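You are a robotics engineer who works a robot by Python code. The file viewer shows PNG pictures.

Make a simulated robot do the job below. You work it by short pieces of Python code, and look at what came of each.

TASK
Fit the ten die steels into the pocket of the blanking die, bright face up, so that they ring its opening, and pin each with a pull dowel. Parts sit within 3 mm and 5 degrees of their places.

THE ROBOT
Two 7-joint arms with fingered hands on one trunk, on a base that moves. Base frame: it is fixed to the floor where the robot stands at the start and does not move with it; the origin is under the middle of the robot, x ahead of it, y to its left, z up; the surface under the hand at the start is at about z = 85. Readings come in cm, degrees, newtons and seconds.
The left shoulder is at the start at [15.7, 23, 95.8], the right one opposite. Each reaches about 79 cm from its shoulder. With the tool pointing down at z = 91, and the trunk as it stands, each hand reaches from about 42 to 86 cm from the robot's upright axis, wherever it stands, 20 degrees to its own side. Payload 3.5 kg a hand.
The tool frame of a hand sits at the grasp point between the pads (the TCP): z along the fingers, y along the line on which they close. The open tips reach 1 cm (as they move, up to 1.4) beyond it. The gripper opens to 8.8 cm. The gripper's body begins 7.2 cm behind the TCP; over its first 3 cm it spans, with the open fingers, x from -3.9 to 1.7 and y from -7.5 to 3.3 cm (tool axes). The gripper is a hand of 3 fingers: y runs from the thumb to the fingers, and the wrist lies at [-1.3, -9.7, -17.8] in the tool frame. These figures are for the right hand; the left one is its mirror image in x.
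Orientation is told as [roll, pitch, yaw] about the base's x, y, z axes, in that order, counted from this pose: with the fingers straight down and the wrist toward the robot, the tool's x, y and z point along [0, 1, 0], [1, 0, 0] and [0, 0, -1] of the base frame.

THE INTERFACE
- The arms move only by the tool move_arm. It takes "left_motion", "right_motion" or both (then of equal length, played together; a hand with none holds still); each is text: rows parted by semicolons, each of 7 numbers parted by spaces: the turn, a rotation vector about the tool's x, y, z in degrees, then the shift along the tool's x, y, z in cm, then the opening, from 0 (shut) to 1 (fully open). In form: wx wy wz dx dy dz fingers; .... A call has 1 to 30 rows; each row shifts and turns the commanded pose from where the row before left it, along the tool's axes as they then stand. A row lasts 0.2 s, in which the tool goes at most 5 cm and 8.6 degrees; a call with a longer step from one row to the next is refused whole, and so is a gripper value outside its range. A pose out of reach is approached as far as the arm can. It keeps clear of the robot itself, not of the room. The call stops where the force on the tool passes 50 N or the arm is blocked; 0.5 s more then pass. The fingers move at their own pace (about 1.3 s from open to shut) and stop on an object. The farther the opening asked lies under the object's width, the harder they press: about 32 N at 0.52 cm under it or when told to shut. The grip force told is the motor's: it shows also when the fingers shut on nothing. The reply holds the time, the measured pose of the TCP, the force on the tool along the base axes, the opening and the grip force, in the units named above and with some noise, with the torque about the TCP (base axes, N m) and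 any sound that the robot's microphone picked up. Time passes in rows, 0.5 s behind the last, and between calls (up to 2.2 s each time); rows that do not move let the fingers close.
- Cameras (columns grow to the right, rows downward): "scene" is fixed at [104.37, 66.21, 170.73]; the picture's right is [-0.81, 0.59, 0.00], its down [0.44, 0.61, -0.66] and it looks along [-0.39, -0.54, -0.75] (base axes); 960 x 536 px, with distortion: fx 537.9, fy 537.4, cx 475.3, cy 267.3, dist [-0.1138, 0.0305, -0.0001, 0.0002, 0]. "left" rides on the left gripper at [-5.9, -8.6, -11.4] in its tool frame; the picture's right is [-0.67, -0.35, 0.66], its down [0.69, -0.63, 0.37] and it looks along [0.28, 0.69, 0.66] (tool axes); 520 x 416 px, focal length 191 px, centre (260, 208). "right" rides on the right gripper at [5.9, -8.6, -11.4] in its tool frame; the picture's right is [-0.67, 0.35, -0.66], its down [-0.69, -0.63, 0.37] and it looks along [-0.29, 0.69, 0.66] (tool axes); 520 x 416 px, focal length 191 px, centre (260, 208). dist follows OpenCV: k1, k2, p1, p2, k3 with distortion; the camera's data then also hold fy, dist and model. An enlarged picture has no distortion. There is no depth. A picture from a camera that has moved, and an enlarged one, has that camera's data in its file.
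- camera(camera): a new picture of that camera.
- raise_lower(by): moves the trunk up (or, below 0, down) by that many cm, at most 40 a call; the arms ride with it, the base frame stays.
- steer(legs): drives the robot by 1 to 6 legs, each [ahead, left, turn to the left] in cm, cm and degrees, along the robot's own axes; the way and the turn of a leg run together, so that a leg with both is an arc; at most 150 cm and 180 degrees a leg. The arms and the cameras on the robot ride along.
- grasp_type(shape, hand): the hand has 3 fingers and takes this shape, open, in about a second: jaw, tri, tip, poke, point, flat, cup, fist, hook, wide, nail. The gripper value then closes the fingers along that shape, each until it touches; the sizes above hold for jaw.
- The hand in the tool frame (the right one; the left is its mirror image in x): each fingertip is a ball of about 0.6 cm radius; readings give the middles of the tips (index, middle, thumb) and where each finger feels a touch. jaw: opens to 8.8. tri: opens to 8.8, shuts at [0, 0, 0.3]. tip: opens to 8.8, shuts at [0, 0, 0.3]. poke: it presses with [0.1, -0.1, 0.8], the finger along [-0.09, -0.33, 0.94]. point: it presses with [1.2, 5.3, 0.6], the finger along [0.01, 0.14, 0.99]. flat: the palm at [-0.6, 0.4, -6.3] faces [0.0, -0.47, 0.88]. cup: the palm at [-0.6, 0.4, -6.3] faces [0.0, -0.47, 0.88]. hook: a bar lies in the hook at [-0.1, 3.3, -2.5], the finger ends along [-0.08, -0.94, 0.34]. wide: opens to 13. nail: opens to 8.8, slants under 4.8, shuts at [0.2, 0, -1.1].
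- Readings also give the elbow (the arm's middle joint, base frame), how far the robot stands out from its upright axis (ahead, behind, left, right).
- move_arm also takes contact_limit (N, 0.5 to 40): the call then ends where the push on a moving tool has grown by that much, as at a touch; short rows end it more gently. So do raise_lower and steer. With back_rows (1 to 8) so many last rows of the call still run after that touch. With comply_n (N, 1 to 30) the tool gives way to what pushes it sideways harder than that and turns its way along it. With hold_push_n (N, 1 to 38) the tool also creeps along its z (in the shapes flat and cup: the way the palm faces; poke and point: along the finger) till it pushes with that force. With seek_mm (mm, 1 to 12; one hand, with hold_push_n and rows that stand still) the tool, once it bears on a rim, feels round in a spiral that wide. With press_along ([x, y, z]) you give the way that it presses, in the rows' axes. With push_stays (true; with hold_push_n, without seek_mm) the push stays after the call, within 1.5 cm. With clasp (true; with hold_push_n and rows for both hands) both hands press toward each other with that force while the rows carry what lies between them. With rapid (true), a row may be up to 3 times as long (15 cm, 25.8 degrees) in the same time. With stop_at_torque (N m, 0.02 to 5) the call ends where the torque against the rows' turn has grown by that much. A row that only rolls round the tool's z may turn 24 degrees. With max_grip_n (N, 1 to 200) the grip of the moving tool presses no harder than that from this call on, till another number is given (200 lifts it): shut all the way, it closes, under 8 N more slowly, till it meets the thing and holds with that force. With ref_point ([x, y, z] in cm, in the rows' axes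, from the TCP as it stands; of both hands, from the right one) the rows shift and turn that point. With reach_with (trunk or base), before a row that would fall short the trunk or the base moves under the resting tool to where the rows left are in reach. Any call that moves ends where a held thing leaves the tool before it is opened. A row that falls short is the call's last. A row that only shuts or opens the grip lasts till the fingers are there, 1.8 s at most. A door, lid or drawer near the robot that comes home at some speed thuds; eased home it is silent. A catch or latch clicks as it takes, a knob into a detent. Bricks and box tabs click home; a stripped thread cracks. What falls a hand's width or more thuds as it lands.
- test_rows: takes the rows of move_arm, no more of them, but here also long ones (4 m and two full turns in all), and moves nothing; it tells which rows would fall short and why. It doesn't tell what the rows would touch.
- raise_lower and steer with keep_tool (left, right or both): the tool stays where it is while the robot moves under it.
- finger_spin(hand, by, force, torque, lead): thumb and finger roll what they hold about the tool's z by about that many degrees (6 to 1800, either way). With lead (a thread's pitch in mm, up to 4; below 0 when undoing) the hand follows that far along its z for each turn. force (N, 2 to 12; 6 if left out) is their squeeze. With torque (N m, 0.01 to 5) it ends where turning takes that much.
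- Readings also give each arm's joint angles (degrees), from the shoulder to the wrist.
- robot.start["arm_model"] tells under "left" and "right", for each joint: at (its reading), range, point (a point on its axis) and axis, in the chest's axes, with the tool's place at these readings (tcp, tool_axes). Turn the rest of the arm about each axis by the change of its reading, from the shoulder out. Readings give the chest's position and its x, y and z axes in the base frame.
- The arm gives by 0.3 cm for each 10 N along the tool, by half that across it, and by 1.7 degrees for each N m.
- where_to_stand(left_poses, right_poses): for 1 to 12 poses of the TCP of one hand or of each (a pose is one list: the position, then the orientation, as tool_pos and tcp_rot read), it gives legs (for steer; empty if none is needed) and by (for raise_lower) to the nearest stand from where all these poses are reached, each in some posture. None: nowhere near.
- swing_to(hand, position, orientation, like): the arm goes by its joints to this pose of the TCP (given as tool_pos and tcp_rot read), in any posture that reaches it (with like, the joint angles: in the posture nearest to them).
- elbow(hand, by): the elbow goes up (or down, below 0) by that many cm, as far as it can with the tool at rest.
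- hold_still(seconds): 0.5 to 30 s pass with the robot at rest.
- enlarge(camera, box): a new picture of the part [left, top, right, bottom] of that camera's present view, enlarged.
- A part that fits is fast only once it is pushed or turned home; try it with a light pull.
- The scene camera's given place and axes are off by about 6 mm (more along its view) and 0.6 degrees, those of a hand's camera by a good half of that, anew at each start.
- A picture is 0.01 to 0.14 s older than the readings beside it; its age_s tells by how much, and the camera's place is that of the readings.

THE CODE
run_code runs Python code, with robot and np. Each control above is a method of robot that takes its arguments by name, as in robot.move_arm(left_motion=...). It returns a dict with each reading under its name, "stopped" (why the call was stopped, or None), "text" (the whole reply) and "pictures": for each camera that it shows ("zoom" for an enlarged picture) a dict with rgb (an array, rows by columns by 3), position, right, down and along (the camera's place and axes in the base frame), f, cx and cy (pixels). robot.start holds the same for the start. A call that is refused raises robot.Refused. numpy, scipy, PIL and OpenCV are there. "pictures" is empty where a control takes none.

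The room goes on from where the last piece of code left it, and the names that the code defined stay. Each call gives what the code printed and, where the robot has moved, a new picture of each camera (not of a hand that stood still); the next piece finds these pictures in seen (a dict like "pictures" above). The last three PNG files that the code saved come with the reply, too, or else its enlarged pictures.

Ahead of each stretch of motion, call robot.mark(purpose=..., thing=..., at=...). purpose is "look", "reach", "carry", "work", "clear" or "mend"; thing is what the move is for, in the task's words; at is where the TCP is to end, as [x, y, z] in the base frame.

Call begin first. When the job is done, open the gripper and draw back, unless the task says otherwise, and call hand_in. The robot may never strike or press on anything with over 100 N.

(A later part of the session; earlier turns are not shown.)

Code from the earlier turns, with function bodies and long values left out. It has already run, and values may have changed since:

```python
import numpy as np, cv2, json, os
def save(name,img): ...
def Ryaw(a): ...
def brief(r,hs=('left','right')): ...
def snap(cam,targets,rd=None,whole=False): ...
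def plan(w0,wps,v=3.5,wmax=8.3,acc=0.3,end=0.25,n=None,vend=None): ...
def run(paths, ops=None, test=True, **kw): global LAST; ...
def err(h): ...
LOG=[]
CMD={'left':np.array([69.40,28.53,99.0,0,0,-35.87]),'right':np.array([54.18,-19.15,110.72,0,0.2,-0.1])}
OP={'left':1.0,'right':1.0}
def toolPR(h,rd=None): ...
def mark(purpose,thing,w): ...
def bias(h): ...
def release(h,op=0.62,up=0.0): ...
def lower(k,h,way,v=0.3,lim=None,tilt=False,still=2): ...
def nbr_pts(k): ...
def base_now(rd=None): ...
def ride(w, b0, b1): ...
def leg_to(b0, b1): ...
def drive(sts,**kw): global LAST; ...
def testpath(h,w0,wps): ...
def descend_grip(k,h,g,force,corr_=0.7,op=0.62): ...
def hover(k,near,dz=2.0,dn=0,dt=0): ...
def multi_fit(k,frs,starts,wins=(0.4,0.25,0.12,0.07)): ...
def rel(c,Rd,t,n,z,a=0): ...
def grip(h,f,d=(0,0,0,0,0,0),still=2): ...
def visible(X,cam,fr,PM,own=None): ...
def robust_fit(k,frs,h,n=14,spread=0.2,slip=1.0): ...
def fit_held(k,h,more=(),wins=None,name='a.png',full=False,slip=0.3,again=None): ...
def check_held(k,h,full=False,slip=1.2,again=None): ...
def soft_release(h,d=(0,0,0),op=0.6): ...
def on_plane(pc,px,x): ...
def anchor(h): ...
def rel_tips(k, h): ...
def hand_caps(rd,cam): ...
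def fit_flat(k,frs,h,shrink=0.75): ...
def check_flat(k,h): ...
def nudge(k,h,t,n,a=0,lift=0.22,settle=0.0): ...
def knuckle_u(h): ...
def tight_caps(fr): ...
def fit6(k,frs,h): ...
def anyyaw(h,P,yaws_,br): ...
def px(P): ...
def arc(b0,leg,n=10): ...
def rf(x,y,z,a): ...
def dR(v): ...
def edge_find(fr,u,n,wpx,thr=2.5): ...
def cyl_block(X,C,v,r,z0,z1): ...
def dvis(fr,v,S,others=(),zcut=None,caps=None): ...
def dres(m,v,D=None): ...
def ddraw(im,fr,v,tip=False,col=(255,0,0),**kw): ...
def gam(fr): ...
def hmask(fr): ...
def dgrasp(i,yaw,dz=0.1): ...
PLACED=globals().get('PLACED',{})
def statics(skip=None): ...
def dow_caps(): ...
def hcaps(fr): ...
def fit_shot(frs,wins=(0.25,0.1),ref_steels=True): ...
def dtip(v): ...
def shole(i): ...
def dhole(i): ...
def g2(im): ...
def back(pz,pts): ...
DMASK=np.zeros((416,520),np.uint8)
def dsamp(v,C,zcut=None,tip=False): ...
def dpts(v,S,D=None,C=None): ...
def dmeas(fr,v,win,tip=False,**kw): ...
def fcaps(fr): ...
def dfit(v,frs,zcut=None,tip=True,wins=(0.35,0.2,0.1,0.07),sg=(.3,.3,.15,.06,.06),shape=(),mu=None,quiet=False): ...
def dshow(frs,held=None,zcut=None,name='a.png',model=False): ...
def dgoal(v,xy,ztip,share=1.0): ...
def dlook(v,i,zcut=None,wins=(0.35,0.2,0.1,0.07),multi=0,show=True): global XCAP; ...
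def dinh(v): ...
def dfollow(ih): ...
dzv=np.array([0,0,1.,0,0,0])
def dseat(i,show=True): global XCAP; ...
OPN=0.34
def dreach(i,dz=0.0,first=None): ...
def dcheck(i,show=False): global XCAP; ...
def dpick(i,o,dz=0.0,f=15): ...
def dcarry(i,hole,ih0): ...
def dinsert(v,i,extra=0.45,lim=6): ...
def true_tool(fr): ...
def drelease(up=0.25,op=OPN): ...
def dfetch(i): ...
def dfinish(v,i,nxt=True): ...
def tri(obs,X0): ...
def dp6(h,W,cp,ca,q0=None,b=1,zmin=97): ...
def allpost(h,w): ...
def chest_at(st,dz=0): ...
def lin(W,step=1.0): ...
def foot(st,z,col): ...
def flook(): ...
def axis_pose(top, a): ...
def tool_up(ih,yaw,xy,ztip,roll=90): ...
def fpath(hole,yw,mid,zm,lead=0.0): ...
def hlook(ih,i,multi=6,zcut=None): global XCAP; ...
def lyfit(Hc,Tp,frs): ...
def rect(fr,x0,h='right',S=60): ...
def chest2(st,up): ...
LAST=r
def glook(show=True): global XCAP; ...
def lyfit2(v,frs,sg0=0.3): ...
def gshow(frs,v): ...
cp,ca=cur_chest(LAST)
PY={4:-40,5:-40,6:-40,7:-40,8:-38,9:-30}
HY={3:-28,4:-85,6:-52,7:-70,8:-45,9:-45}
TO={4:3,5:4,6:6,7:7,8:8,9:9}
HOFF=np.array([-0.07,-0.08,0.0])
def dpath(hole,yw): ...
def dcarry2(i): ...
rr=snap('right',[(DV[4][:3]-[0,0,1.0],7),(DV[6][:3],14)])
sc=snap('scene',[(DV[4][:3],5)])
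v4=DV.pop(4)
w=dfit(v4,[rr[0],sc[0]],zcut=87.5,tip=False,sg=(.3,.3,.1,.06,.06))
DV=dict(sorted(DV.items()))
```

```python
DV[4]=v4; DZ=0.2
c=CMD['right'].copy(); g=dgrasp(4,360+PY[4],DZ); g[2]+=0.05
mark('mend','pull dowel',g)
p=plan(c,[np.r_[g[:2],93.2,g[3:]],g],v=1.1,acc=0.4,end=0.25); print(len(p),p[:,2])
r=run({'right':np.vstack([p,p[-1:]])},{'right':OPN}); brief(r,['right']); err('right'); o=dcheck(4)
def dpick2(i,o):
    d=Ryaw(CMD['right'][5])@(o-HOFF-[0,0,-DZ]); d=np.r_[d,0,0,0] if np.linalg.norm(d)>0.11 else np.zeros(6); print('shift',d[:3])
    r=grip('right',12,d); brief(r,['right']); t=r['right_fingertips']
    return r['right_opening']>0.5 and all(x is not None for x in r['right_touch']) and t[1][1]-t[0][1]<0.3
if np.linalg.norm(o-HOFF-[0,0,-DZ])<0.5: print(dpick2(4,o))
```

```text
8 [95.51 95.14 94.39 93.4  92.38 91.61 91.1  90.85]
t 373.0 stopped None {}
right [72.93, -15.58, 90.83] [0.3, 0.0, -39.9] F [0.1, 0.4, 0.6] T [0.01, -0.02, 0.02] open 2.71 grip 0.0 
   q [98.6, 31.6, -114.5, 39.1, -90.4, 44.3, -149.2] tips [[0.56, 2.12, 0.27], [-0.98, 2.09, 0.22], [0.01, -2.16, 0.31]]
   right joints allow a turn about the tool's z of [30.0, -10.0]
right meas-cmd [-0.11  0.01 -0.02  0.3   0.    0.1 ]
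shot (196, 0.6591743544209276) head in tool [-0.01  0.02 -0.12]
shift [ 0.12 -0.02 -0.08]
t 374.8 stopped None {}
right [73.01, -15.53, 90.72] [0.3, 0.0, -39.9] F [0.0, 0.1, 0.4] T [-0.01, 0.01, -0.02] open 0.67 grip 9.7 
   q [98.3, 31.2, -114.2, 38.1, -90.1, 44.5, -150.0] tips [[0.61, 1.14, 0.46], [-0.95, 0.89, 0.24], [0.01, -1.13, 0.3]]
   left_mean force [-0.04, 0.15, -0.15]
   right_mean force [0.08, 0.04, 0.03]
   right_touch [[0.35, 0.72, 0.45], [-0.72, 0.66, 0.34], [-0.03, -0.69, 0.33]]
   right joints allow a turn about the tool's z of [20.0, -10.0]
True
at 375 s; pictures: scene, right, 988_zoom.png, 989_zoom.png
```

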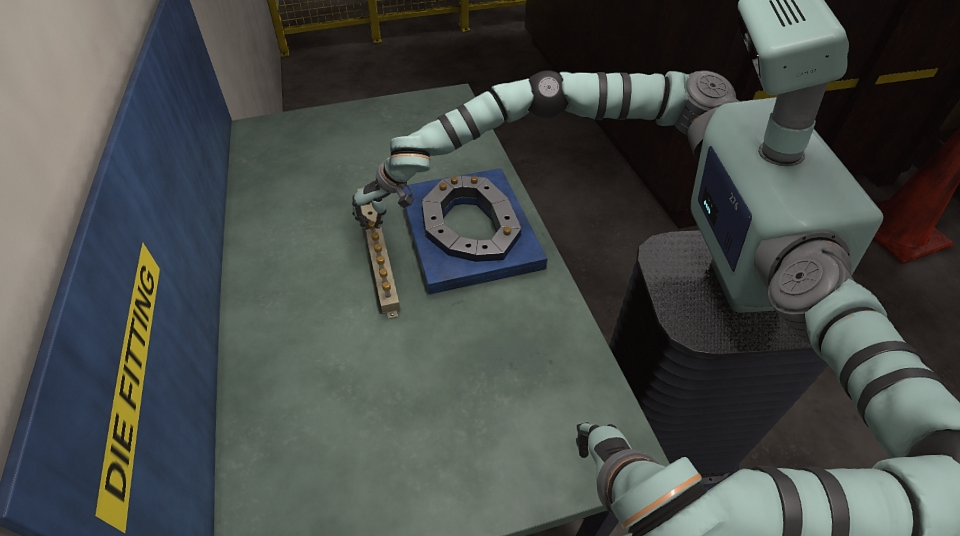

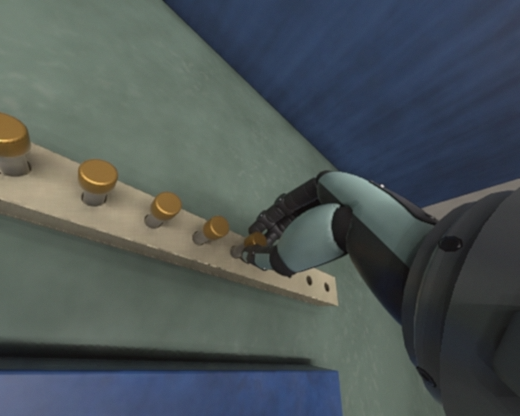

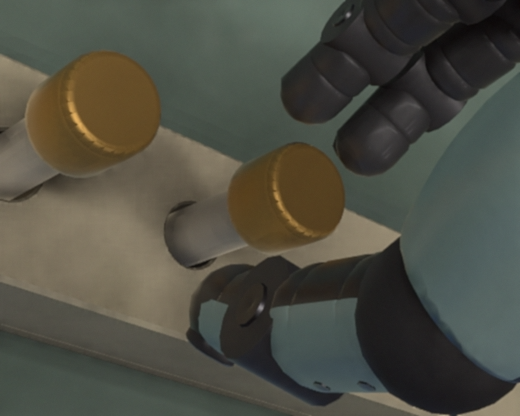

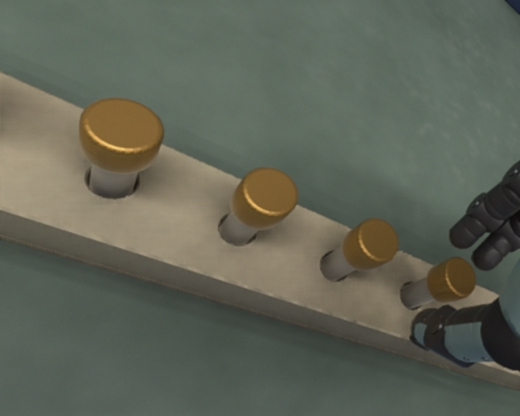

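```python
import re,glob
src={f:open(f).read() for f in sorted(glob.glob('lib*.py'),key=lambda s:int(s[3:-3]))}
def show(n):
    out=None
    for f,s in src.items():
        for m in re.finditer(r'^def %s\(.*?(?=^\S)'%n,s+'\nX',flags=re.S|re.M):
            out=(f,m.group(0))
    print('#',n,out[0] if out else None); print(out[1] if out else '')
for n in ['dreach','dcheck','dlook','dinsert','dseat','plan','run','brief','dfollow','dfit','dshow','mark']:
    show(n)
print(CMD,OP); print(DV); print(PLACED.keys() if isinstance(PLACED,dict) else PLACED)
```

```text
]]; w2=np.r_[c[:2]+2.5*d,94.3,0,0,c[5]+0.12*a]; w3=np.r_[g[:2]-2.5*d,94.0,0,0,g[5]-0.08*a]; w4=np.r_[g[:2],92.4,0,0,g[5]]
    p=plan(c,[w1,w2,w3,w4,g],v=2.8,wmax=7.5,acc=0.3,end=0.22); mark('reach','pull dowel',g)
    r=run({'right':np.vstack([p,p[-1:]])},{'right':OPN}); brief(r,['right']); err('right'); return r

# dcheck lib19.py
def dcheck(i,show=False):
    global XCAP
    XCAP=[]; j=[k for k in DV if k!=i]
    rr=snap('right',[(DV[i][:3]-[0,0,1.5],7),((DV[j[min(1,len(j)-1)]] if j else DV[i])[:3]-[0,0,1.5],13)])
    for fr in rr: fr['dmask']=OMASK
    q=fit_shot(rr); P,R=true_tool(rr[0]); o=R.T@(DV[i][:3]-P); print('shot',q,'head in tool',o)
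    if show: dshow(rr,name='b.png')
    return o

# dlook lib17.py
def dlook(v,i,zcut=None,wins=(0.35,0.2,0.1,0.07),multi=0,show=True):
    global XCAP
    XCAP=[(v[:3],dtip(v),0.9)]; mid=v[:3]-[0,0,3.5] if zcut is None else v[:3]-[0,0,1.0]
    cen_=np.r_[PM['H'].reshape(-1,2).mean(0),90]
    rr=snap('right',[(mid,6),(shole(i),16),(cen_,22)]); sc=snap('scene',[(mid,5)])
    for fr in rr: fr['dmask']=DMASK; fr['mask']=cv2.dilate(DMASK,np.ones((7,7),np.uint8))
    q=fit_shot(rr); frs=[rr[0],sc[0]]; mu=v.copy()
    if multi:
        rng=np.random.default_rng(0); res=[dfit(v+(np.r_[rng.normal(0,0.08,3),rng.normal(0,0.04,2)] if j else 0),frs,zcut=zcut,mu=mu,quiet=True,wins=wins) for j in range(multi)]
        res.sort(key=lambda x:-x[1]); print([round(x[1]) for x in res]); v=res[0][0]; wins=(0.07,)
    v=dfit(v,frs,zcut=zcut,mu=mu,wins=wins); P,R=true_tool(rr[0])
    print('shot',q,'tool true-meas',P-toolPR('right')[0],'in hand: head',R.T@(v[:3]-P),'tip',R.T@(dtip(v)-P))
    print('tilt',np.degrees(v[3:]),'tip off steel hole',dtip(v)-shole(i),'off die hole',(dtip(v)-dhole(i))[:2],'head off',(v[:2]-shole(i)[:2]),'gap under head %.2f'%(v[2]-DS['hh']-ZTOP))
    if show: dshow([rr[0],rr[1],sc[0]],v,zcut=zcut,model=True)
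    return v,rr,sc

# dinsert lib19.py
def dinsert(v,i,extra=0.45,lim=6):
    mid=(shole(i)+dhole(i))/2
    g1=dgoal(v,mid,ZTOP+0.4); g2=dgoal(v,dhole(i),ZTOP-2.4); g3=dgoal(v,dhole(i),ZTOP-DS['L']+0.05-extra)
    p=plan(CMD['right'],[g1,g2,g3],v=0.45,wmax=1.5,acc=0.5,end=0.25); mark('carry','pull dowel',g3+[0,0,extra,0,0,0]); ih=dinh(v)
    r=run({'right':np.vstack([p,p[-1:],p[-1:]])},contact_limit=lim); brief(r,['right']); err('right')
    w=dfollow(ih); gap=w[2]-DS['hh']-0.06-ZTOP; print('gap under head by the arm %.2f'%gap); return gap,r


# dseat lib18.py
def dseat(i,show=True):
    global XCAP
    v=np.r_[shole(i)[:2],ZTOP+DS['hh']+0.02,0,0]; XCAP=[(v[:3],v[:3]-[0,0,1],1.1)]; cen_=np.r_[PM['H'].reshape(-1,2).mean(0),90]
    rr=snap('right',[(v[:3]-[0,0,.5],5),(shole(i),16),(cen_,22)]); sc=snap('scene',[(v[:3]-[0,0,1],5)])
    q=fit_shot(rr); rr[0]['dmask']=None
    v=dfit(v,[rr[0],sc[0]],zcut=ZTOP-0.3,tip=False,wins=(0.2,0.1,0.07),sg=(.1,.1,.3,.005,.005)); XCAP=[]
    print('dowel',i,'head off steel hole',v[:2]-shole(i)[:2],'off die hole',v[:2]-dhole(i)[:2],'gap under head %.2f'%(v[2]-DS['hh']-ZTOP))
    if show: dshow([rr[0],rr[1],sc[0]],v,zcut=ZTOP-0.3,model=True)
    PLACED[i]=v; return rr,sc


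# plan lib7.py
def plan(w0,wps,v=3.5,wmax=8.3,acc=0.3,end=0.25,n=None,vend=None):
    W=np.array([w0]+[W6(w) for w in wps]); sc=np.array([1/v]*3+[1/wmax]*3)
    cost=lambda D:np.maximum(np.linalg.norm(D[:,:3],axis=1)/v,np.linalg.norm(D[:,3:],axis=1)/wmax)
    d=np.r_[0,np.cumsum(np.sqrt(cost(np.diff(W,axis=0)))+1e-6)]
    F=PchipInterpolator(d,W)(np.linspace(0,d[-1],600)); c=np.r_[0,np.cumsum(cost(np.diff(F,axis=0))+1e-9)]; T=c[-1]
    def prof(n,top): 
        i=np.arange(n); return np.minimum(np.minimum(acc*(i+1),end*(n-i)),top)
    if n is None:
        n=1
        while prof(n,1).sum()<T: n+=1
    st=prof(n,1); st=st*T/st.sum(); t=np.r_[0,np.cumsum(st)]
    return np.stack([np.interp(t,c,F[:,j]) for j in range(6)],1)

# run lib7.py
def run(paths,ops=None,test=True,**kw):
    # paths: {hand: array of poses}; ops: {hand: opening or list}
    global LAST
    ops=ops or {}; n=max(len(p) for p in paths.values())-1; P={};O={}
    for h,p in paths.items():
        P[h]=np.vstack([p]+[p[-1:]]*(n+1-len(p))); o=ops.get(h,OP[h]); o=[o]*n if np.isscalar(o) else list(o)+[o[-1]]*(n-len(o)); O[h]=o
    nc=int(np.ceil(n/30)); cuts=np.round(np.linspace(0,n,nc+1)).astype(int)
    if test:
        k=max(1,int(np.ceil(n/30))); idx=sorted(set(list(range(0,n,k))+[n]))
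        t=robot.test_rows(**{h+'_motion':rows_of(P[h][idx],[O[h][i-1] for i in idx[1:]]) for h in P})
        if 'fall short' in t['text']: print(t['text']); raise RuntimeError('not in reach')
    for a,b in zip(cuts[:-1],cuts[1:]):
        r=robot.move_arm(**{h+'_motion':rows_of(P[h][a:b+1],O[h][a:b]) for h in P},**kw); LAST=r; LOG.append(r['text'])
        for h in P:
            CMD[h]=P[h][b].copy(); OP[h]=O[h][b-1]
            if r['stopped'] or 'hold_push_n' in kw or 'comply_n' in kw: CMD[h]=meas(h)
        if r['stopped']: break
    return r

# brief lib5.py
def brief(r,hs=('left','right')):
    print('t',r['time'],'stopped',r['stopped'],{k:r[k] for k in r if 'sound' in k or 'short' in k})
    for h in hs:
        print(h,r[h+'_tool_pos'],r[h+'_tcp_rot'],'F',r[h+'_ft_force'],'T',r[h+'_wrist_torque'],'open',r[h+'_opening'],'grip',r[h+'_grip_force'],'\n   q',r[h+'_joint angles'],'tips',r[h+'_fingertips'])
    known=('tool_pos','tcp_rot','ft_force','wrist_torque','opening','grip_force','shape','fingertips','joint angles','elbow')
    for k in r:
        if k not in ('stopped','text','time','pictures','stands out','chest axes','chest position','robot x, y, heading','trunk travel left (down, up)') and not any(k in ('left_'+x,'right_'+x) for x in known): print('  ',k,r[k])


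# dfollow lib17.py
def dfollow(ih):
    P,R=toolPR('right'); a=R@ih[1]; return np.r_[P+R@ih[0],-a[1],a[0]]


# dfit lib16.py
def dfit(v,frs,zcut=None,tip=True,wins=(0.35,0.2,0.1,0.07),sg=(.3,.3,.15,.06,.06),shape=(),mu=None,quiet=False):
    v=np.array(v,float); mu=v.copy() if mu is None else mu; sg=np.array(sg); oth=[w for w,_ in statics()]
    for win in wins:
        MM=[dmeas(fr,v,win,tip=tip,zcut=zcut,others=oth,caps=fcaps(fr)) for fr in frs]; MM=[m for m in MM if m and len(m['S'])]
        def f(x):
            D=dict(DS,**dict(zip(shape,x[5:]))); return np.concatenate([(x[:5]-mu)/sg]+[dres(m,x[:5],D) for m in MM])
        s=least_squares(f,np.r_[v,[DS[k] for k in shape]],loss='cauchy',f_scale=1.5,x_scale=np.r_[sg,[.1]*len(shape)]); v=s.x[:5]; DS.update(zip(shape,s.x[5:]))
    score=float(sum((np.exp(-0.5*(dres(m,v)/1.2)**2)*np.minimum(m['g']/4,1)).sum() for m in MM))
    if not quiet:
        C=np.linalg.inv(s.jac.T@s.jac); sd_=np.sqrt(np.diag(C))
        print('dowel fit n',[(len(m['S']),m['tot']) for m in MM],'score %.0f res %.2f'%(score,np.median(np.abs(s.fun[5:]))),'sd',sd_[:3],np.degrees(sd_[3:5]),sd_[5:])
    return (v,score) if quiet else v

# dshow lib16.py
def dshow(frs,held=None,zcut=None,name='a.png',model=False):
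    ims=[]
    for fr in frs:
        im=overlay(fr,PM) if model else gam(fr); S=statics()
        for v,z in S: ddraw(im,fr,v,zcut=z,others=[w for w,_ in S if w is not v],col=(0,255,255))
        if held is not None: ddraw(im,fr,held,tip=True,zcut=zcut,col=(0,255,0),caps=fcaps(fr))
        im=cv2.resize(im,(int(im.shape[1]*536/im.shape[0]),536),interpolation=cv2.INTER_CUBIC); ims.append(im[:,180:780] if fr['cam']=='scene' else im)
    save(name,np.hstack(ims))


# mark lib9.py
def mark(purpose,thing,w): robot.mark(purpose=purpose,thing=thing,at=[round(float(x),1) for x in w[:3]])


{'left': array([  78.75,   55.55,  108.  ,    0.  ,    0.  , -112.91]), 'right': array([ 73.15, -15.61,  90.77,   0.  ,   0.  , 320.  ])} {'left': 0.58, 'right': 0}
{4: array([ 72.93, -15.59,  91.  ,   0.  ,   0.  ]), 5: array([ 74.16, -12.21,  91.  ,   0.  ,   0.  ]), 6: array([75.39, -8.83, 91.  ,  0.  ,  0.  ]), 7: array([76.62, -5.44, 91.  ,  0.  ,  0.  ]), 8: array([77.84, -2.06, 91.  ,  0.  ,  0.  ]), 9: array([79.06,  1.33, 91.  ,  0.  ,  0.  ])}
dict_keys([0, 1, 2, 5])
at 375 s; pictures: none, as the robot has not moved
```

```python
def dlift(i,f=12):
    c=CMD['right'].copy(); hole=TO[i]; mark('carry','pull dowel',np.r_[shole(hole)[:2],91.3])
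    p=np.array([c+z*dzv for z in (0,0.3,0.8,1.5,2.3,3.0)])
    r=run({'right':p},test=False,max_grip_n=f); brief(r,['right']); t=r['right_fingertips']
    return r['right_opening']>0.5 and all(x is not None for x in r['right_touch']) and t[1][1]-t[0][1]<0.3
print(dzv)
ok=dlift(4); print(ok)
```

```text
[0. 0. 1. 0. 0. 0.]
t 376.2 stopped None {}
right [73.17, -15.57, 93.71] [0.3, 0.0, -39.9] F [-0.4, -0.3, -0.7] T [0.0, 0.01, 0.03] open 0.42 grip 12.1 
   q [101.4, 33.0, -114.2, 40.4, -90.0, 47.1, -151.0] tips [[0.58, 1.06, 0.32], [-0.99, 0.81, 0.31], [-0.07, -0.97, 0.33]]
   right_touch [[0.36, 0.86, 0.31], [-0.6, 0.59, 0.32], [-0.09, -0.75, 0.28]]
   right joints allow a turn about the tool's z of [30.0, -10.0]
False
at 376 s; pictures: scene, right
```

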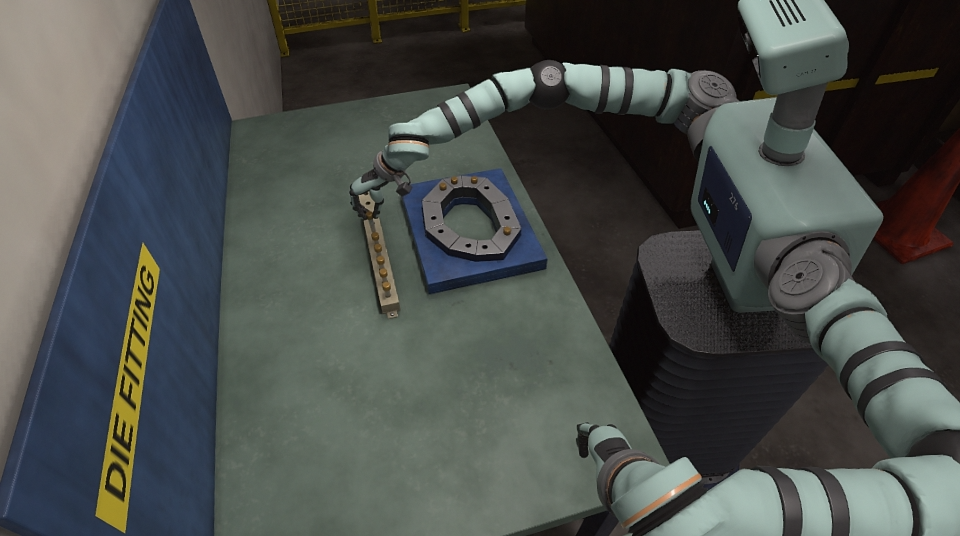

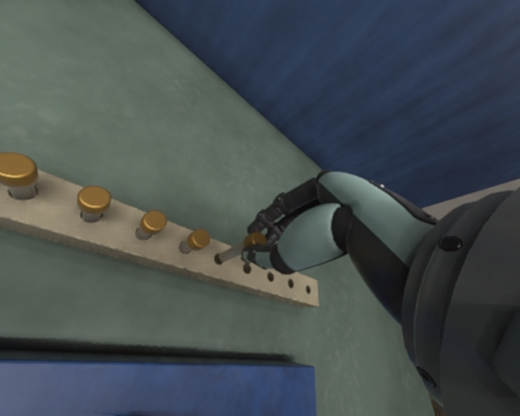

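```python
v0=DV.pop(4); P,R=toolPR('right')
v=dfollow((np.array([-0.07,-0.08,-0.2]),np.array([0,0,-1.])))
XCAP=[(v[:3],dtip(v),0.9)]; mid=v[:3]-[0,0,2.5]
rr=snap('right',[(mid,6),(DV[6][:3]-[0,0,1.5],13)]); sc=snap('scene',[(mid,6)])
for fr in rr: fr['dmask']=DMASK; fr['mask']=cv2.dilate(DMASK,np.ones((7,7),np.uint8))
q=fit_shot(rr); print(q)
frs=[rr[0],sc[0]]; mu=v.copy()
rng=np.random.default_rng(0); res=[dfit(v+(np.r_[rng.normal(0,0.08,3),rng.normal(0,0.04,2)] if j else 0),frs,mu=mu,quiet=True) for j in range(6)]
res.sort(key=lambda x:-x[1]); print([round(x[1]) for x in res]); v=res[0][0]
P,R=true_tool(rr[0]); print('in hand head',R.T@(v[:3]-P),'tip',R.T@(dtip(v)-P),'tilt',np.degrees(v[3:]))
dshow([rr[0],sc[0]],v)
save('b.png',gam(rr[0]))
for l in LOG[-40:]:
    m=re.search(r'opening[^\n]{0,40}',l)
print(LOG[-1])
```

```text
(100, 0.6578148326840529)
[65, 65, 65, 65, 65, 65]
in hand head [-0.02  0.18 -0.18] tip [-0.1  -0.12  5.53] tilt [1.59 2.68]
time: 376.2
left_tool_pos: [78.59, 55.59, 107.71]
left_tcp_rot: [0.4, -0.5, -113.0]
left_ft_force: [0.2, -0.3, 0.0]
left_wrist_torque: [-0.01, -0.03, 0.01]
left_opening: 5.05
left_grip_force: 0.0
left_shape: jaw
left_fingertips: [[-0.52, 3.14, 0.41], [0.84, 3.13, 0.35], [-0.02, -3.18, 0.2]]
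left_joint angles: [53.1, 107.6, -43.2, 92.6, -66.1, 97.7, 72.3]
left_elbow: [58.83, 79.48, 124.39]
right_tool_pos: [73.17, -15.57, 93.71]
right_tcp_rot: [0.3, 0.0, -39.9]
right_ft_force: [-0.4, -0.3, -0.7]
right_wrist_torque: [0.0, 0.01, 0.03]
right_opening: 0.42
right_grip_force: 12.1
right_shape: jaw
right_fingertips: [[0.58, 1.06, 0.32], [-0.99, 0.81, 0.31], [-0.07, -0.97, 0.33]]
right_touch: [[0.36, 0.86, 0.31], [-0.6, 0.59, 0.32], [-0.09, -0.75, 0.28]]
right_joint angles: [101.4, 33.0, -114.2, 40.4, -90.0, 47.1, -151.0]
right_elbow: [38.06, -1.62, 118.59]
right joints allow a turn about the tool's z of: [30.0, -10.0]
trunk travel left (down, up): [-22.9, 22.5]
robot x, y, heading: [21.82, 41.48, -32.7]
stands out: [78.4, 24.8, 60.0, 34.7]
chest position: [22.7, 40.61, 115.21]
chest axes: [[0.8325, -0.5365, -0.138], [0.5415, 0.8407, -0.0013], [0.1167, -0.0737, 0.9904]]
at 376 s; pictures: a.png, b.png
```

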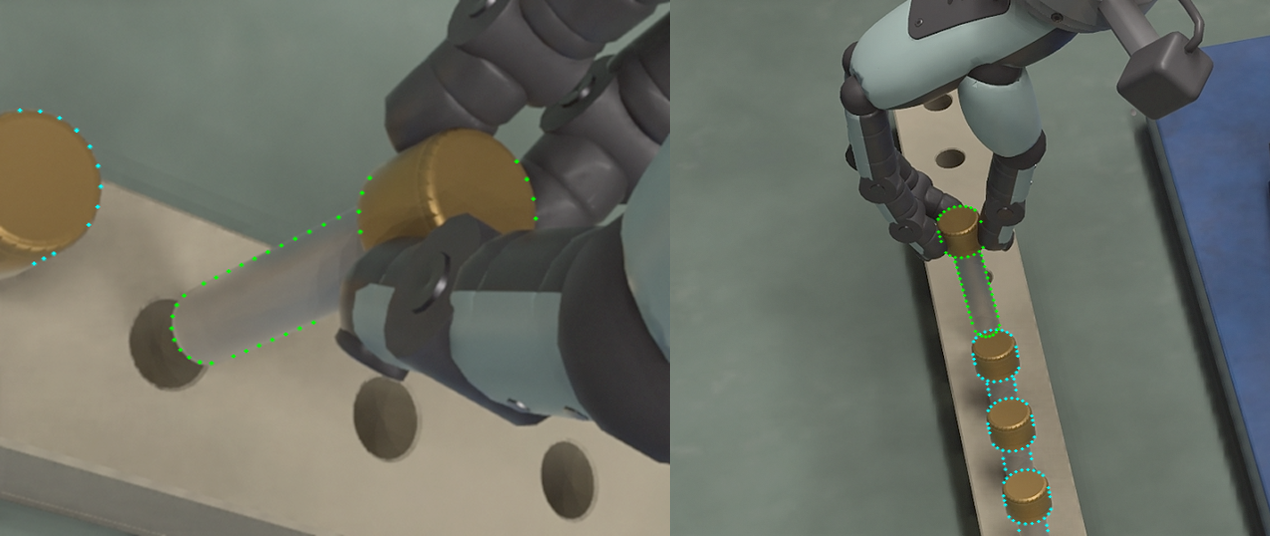

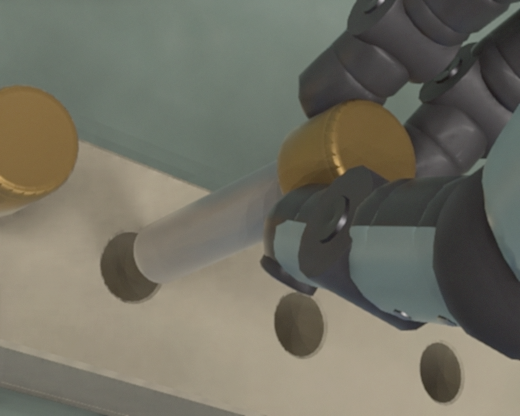

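```python
def g(l,k):
    m=re.search(k+r': ([^\n]*)',l); return m.group(1) if m else None
for l in LOG[-70:]:
    o=g(l,'right_opening')
    if o and float(o)<1.3: print(g(l,'time'),g(l,'right_tool_pos'),o,g(l,'right_grip_force'),g(l,'right_fingertips'))
```

```text
254.6 [68.1, -28.89, 90.94] 0.74 11.0 [[0.5, 0.64, 0.33], [-0.93, 0.75, 0.31], [-0.05, -1.27, 0.19]]
258.1 [53.84, -16.77, 97.54] 0.88 10.2 [[0.49, 0.62, 0.24], [-1.0, 0.8, 0.33], [0.06, -1.25, 0.13]]
261.8 [54.09, -17.13, 91.42] 0.8 10.2 [[0.49, 0.62, 0.24], [-1.0, 0.8, 0.33], [0.14, -1.16, 0.17]]
263.1 [54.07, -16.95, 91.38] 0.79 15.0 [[0.6, 0.48, 0.31], [-0.97, 0.76, 0.33], [0.04, -1.31, 0.2]]
264.6 [54.01, -17.04, 91.81] 0.79 10.7 [[0.5, 0.62, 0.25], [-1.06, 0.9, 0.25], [0.04, -1.15, 0.19]]
265.5 [54.2, -16.97, 91.34] 0.9 14.9 [[0.43, 0.54, 0.19], [-1.01, 0.81, 0.24], [0.04, -1.15, 0.19]]
271.4 [69.52, -25.79, 90.94] 1.04 10.2 [[0.55, 0.79, 0.28], [-0.88, 0.91, 0.34], [0.05, -1.27, 0.15]]
274.9 [50.47, -17.41, 97.47] 0.83 14.9 [[0.5, 0.61, 0.24], [-0.84, 0.93, 0.45], [0.01, -1.22, 0.21]]
278.8 [50.78, -17.37, 91.38] 0.86 14.9 [[0.61, 0.59, 0.26], [-1.01, 0.84, 0.2], [0.15, -1.05, 0.05]]
280.1 [50.77, -17.35, 91.58] 0.84 16.0 [[0.61, 0.59, 0.26], [-1.02, 0.97, 0.45], [0.15, -1.05, 0.05]]
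280.8 [50.71, -17.37, 91.39] 0.84 15.0 [[0.57, 0.56, 0.22], [-0.94, 1.0, 0.4], [0.03, -1.15, 0.13]]
286.5 [70.7, -22.52, 91.04] 0.6 10.7 [[0.47, 0.87, 0.46], [-0.88, 0.74, 0.43], [-0.01, -1.24, 0.27]]
290.3 [46.72, -14.93, 97.25] 0.72 10.4 [[0.52, 0.6, 0.28], [-0.93, 0.92, 0.44], [-0.13, -1.18, 0.21]]
294.0 [46.92, -14.9, 91.46] 0.56 12.2 [[0.52, 0.6, 0.28], [-0.93, 0.92, 0.44], [-0.08, -1.2, 0.33]]
301.0 [72.05, -18.9, 90.89] 0.64 10.1 [[0.49, 0.44, 0.15], [-1.0, 1.1, 0.39], [0.11, -1.07, 0.15]]
304.9 [45.84, -11.67, 97.92] 0.0 11.9 [[0.52, 0.2, 0.28], [-0.96, 0.3, 0.39], [-0.2, -0.53, 0.29]]
307.4 [34.76, 10.16, 97.9] 0.0 15.3 [[0.46, -0.19, 0.17], [-0.82, 0.38, 0.43], [-0.28, -0.05, 0.03]]
309.1 [34.86, 10.27, 105.76] 0.0 15.0 [[0.52, 0.03, 0.26], [-0.96, 0.4, 0.55], [-0.33, -0.08, 0.11]]
322.1 [40.99, -11.24, 90.11] 0.26 6.7 [[0.46, 0.28, 0.42], [-0.91, 0.71, 0.3], [-0.19, -1.28, 0.3]]
328.3 [45.37, -4.5, 96.47] 0.44 9.4 [[0.66, 0.52, 0.46], [-0.91, 0.68, 0.3], [0.11, -1.05, 0.18]]
334.1 [44.97, -11.84, 94.86] 0.27 9.2 [[0.62, 0.38, 0.39], [-0.86, 0.56, 0.17], [-0.05, -1.04, 0.19]]
335.3 [45.22, -11.79, 94.62] 0.01 4.9 [[0.45, 0.1, 0.31], [-0.93, 0.15, 0.27], [-0.09, -0.72, 0.23]]
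351.0 [37.94, -1.43, 86.03] 0.61 4.5 [[0.49, 0.79, 0.38], [-0.86, 1.06, 0.35], [-0.15, -1.17, 0.24]]
356.4 [50.38, 3.39, 94.65] 0.69 4.3 [[0.49, 0.73, 0.34], [-0.95, 1.02, 0.3], [-0.04, -0.95, 0.21]]
358.8 [50.39, 3.41, 92.1] 0.83 4.6 [[0.5, 0.82, 0.32], [-0.9, 0.86, 0.28], [0.1, -1.05, 0.28]]
369.4 [73.03, -15.56, 90.74] 1.0 4.0 [[0.5, 0.97, 0.36], [-0.89, 0.93, 0.35], [0.08, -1.27, 0.21]]
370.9 [72.35, -15.4, 95.51] 0.0 3.0 [[0.47, 0.39, 0.36], [-0.88, 0.34, 0.31], [0.03, -0.63, 0.34]]
374.8 [73.01, -15.53, 90.72] 0.67 9.7 [[0.61, 1.14, 0.46], [-0.95, 0.89, 0.24], [0.01, -1.13, 0.3]]
376.2 [73.17, -15.57, 93.71] 0.42 12.1 [[0.58, 1.06, 0.32], [-0.99, 0.81, 0.31], [-0.07, -0.97, 0.33]]
at 376 s; pictures: none, as the robot has not moved
```

```python
def dpath2(hole,yw,tipoff=(-0.1,-0.1)):
    c=CMD['right'].copy(); yaw=360+yw; a=yaw-c[5]
    tg=np.r_[shole(hole)[:2]-(Ryaw(yaw)@[tipoff[0],tipoff[1],0])[:2],97.1,0,0,yaw]; tg[:2]-=bias('right')[:2]*0.7; d=tg[:2]-c[:2]; D_=np.linalg.norm(d); d/=D_
    w1=np.r_[c[:2]+0.3*d,c[2]+1.2,0,0,c[5]]; w2=np.r_[c[:2]+2.6*d,96.8,0,0,c[5]+0.03*a]; wm=np.r_[c[:2]+8*d,98.2,0,0,c[5]+a*6/D_]; w3=np.r_[tg[:2]-2.2*d,98.2,0,0,yaw-0.08*a]
    return plan(c,[w1,w2]+([wm] if D_>15 else [])+[w3,tg],v=2.1,wmax=5.5,acc=0.25,end=0.22)
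def dcarry3(i,f=8,ih=(np.array([-0.05,0.05,-0.2]),np.array([0,0,-1.]))):
    hole=TO[i]; p=dpath2(hole,HY[hole]); DV.pop(i,None); mark('carry','pull dowel',p[-1]-5.7*dzv)
    r=run({'right':np.vstack([p,p[-1:]])},max_grip_n=f); brief(r,['right']); err('right')
    if r['stopped']: return None
    v,rr,sc=dlook(dfollow(ih),hole,multi=6); return v
p=dpath2(3,HY[3]); print(np.round(p,1)); print([ (k,np.round(shole(k),1)) for k in range(10)])
```

```text
[[ 73.2 -15.6  93.8   0.    0.  320. ]
 [ 73.1 -15.6  94.3   0.    0.  320. ]
 [ 72.7 -15.5  95.2   0.    0.  320. ]
 [ 71.6 -15.4  96.2   0.    0.  320.2]
 [ 69.8 -15.1  97.2   0.    0.  320.6]
 [ 67.8 -14.8  97.8   0.    0.  321.4]
 [ 65.8 -14.5  98.2   0.    0.  322.3]
 [ 63.8 -14.2  98.2   0.    0.  323.2]
 [ 61.8 -13.9  98.2   0.    0.  324.2]
 [ 59.7 -13.6  98.2   0.    0.  325.1]
 [ 57.7 -13.3  98.2   0.    0.  326.1]
 [ 55.7 -13.   98.2   0.    0.  327.1]
 [ 53.6 -12.7  98.2   0.    0.  328.1]
 [ 51.6 -12.4  98.2   0.    0.  329.1]
 [ 49.6 -12.1  98.2   0.    0.  330.1]
 [ 47.8 -11.8  98.2   0.    0.  331. ]
 [ 46.5 -11.6  97.9   0.    0.  331.6]
 [ 45.7 -11.5  97.4   0.    0.  331.9]
 [ 45.4 -11.4  97.1   0.    0.  332. ]]
[(0, array([ 53.8, -17. ,  90.3])), (1, array([ 50.4, -17.5,  90.3])), (2, array([ 46.5, -14.9,  90.3])), (3, array([ 45.3, -11.4,  90.3])), (4, array([47.8, -0.6, 90.3])), (5, array([50.7,  3.2, 90.3])), (6, array([57.1,  3.8, 90.3])), (7, array([59.6,  1.4, 90.3])), (8, array([61.9, -5.5, 90.3])), (9, array([60.9, -9.9, 90.3]))]
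at 376 s; pictures: none, as the robot has not moved
```

```python
v=dcarry3(4)
```

```text
t 380.8 stopped None {}
right [45.3, -11.46, 96.82] [0.3, 0.0, -28.0] F [-0.6, -0.5, -0.6] T [0.0, 0.04, 0.01] open 0.6 grip 7.9 
   q [117.4, 92.5, -123.3, 122.5, -129.9, 45.0, -127.9] tips [[0.58, 1.06, 0.32], [-0.99, 0.81, 0.31], [-0.06, -1.08, 0.27]]
   right_touch [[0.45, 0.83, 0.43], [-0.52, 0.66, 0.28], [0.16, -0.74, 0.28]]
   right joints allow a turn about the tool's z of [330.0, -20.0]
right meas-cmd [-0.15 -0.03 -0.28  0.3   0.   -0.  ]
[72, 72, 72, 72, 72, 72]
dowel fit n [(35, 35), (52, 52)] score 72 res 0.53 sd [0.01 0.01 0.01] [0.14 0.15] []
shot (894, 0.6910263807516304) tool true-meas [-0.   -0.06  0.  ] in hand: head [-0.01  0.18 -0.19] tip [-0.05 -0.17  5.51]
tilt [1.52 3.16] tip off steel hole [-0.19 -0.02  1.03] off die hole [-0.08 -0.05] head off [ 0.13 -0.17] gap under head 5.59
at 381 s; pictures: scene, right, a.png
```

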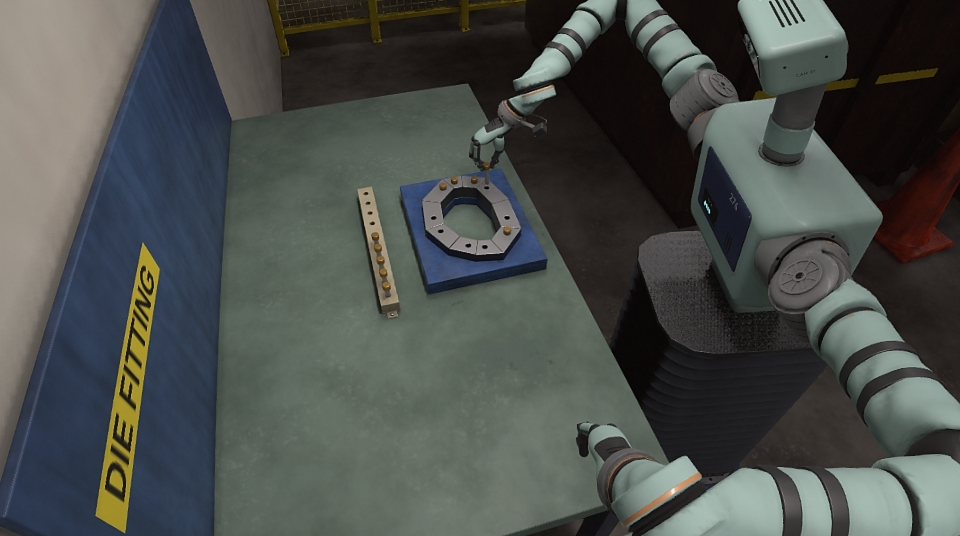

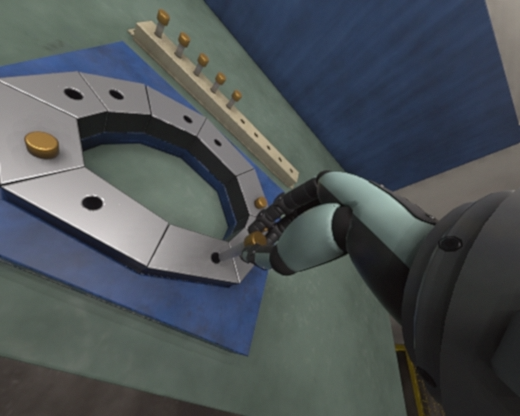

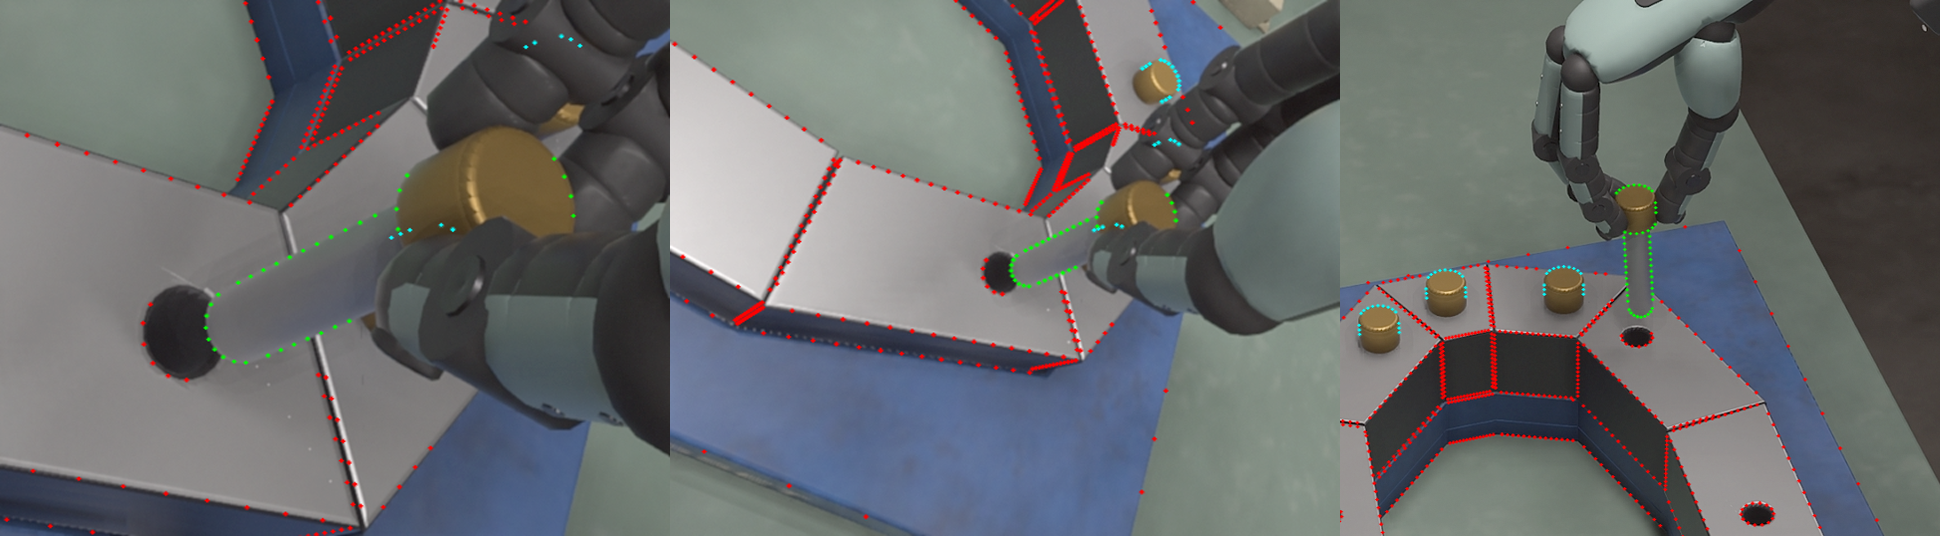

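```python
show('dgoal')
gap,r=dinsert(v,3,extra=0.45,lim=7)
```

```text
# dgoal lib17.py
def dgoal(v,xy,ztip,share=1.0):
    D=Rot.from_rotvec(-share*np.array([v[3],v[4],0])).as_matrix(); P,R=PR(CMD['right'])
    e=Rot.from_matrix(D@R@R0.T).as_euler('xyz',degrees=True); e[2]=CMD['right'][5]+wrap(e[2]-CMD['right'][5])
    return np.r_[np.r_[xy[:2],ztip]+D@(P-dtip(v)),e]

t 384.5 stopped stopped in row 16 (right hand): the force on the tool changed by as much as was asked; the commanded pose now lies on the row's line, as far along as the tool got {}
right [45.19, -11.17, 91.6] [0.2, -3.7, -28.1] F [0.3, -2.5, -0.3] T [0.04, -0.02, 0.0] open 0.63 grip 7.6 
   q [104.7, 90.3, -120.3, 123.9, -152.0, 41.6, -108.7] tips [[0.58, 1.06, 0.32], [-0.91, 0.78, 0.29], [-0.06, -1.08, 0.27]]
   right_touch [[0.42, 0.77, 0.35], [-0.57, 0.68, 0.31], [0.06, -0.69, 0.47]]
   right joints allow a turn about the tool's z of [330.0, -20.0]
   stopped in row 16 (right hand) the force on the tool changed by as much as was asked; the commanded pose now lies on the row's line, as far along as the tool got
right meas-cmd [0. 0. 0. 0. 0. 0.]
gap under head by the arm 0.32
at 385 s; pictures: scene, right
```

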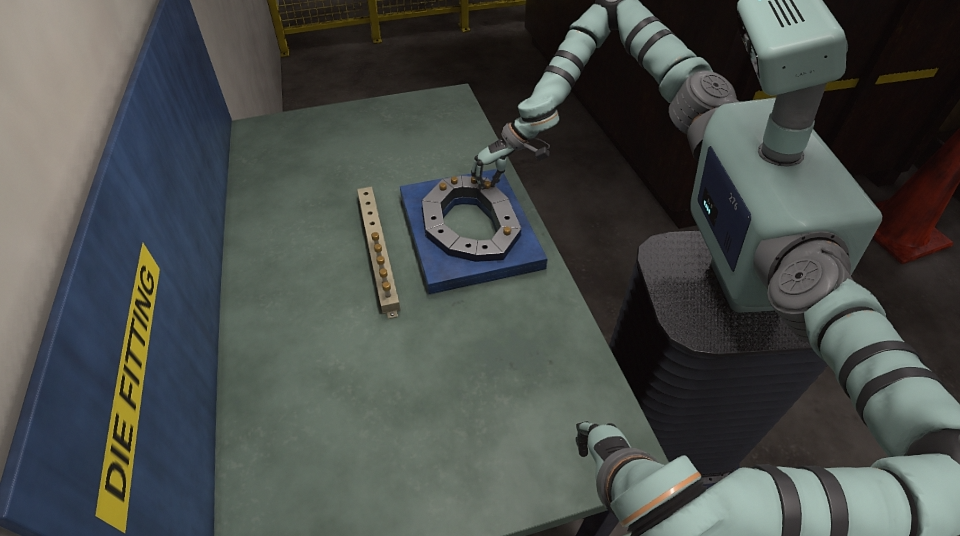

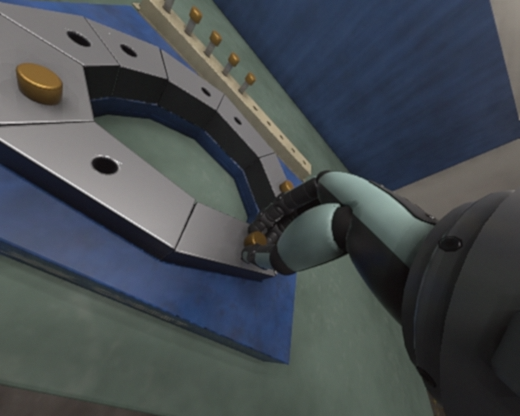

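```python
c3=shole(3)+[0,0,0.8]
sc=snap('scene',[(c3,4)]); rr=snap('right',[(c3,4)])
save('a.png',np.hstack([gam(sc[0])[:,150:810],cv2.resize(gam(rr[0]),(670,536))]))
```

```text
Traceback (most recent call last):
  File "code189", line 3, in <module>
    save('a.png',np.hstack([gam(sc[0])[:,150:810],cv2.resize(gam(rr[0]),(670,536))]))
                 ~~~~~~~~~^^^^^^^^^^^^^^^^^^^^^^^^^^^^^^^^^^^^^^^^^^^^^^^^^^^^^^^^^^
ValueError: all the input array dimensions except for the concatenation axis must match exactly, but along dimension 0, the array at index 0 has size 538 and the array at index 1 has size 536
at 385 s; pictures: 1012_zoom.png, 1014_zoom.png
```

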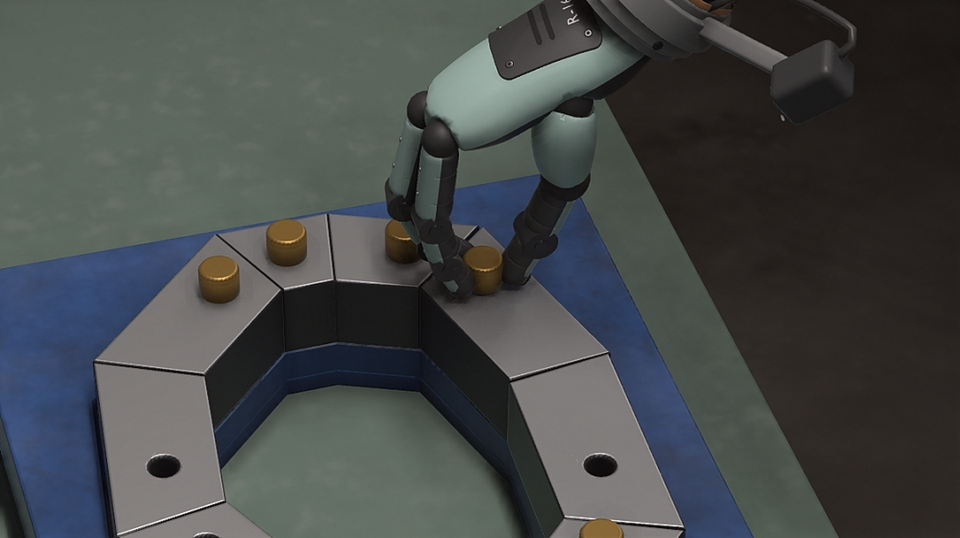

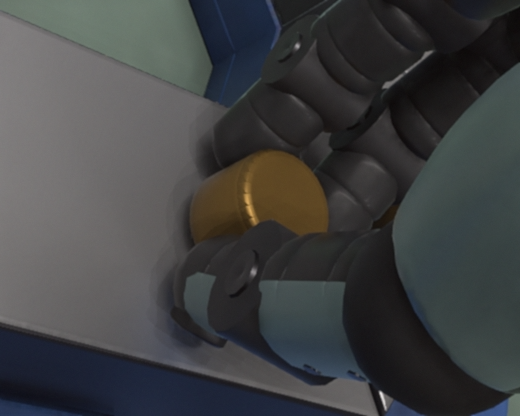

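```python
r=drelease(0.3); b=bias('right'); print('bias',b); CMD['right']+=0.8*b
_=dseat(3)
```

```text
t 385.4 stopped None {}
right [45.18, -11.19, 91.75] [0.2, -3.7, -28.0] F [-0.2, -0.1, -0.2] T [0.02, 0.02, -0.01] open 1.65 grip 0.1 
   q [105.0, 90.4, -120.3, 124.0, -151.5, 41.7, -109.2] tips [[0.52, 1.6, 0.36], [-0.94, 1.38, 0.26], [0.07, -1.61, 0.32]]
   right joints allow a turn about the tool's z of [330.0, -20.0]
bias [-0.01 -0.02 -0.15  0.    0.    0.1 ]
dowel fit n [(21, 24), (24, 24)] score 39 res 0.40 sd [0.01 0.01 0.01] [0.29 0.29] []
dowel 3 head off steel hole [-0.09  0.08] off die hole [0.02 0.05] gap under head 0.09
at 386 s; pictures: scene, right, a.png
```

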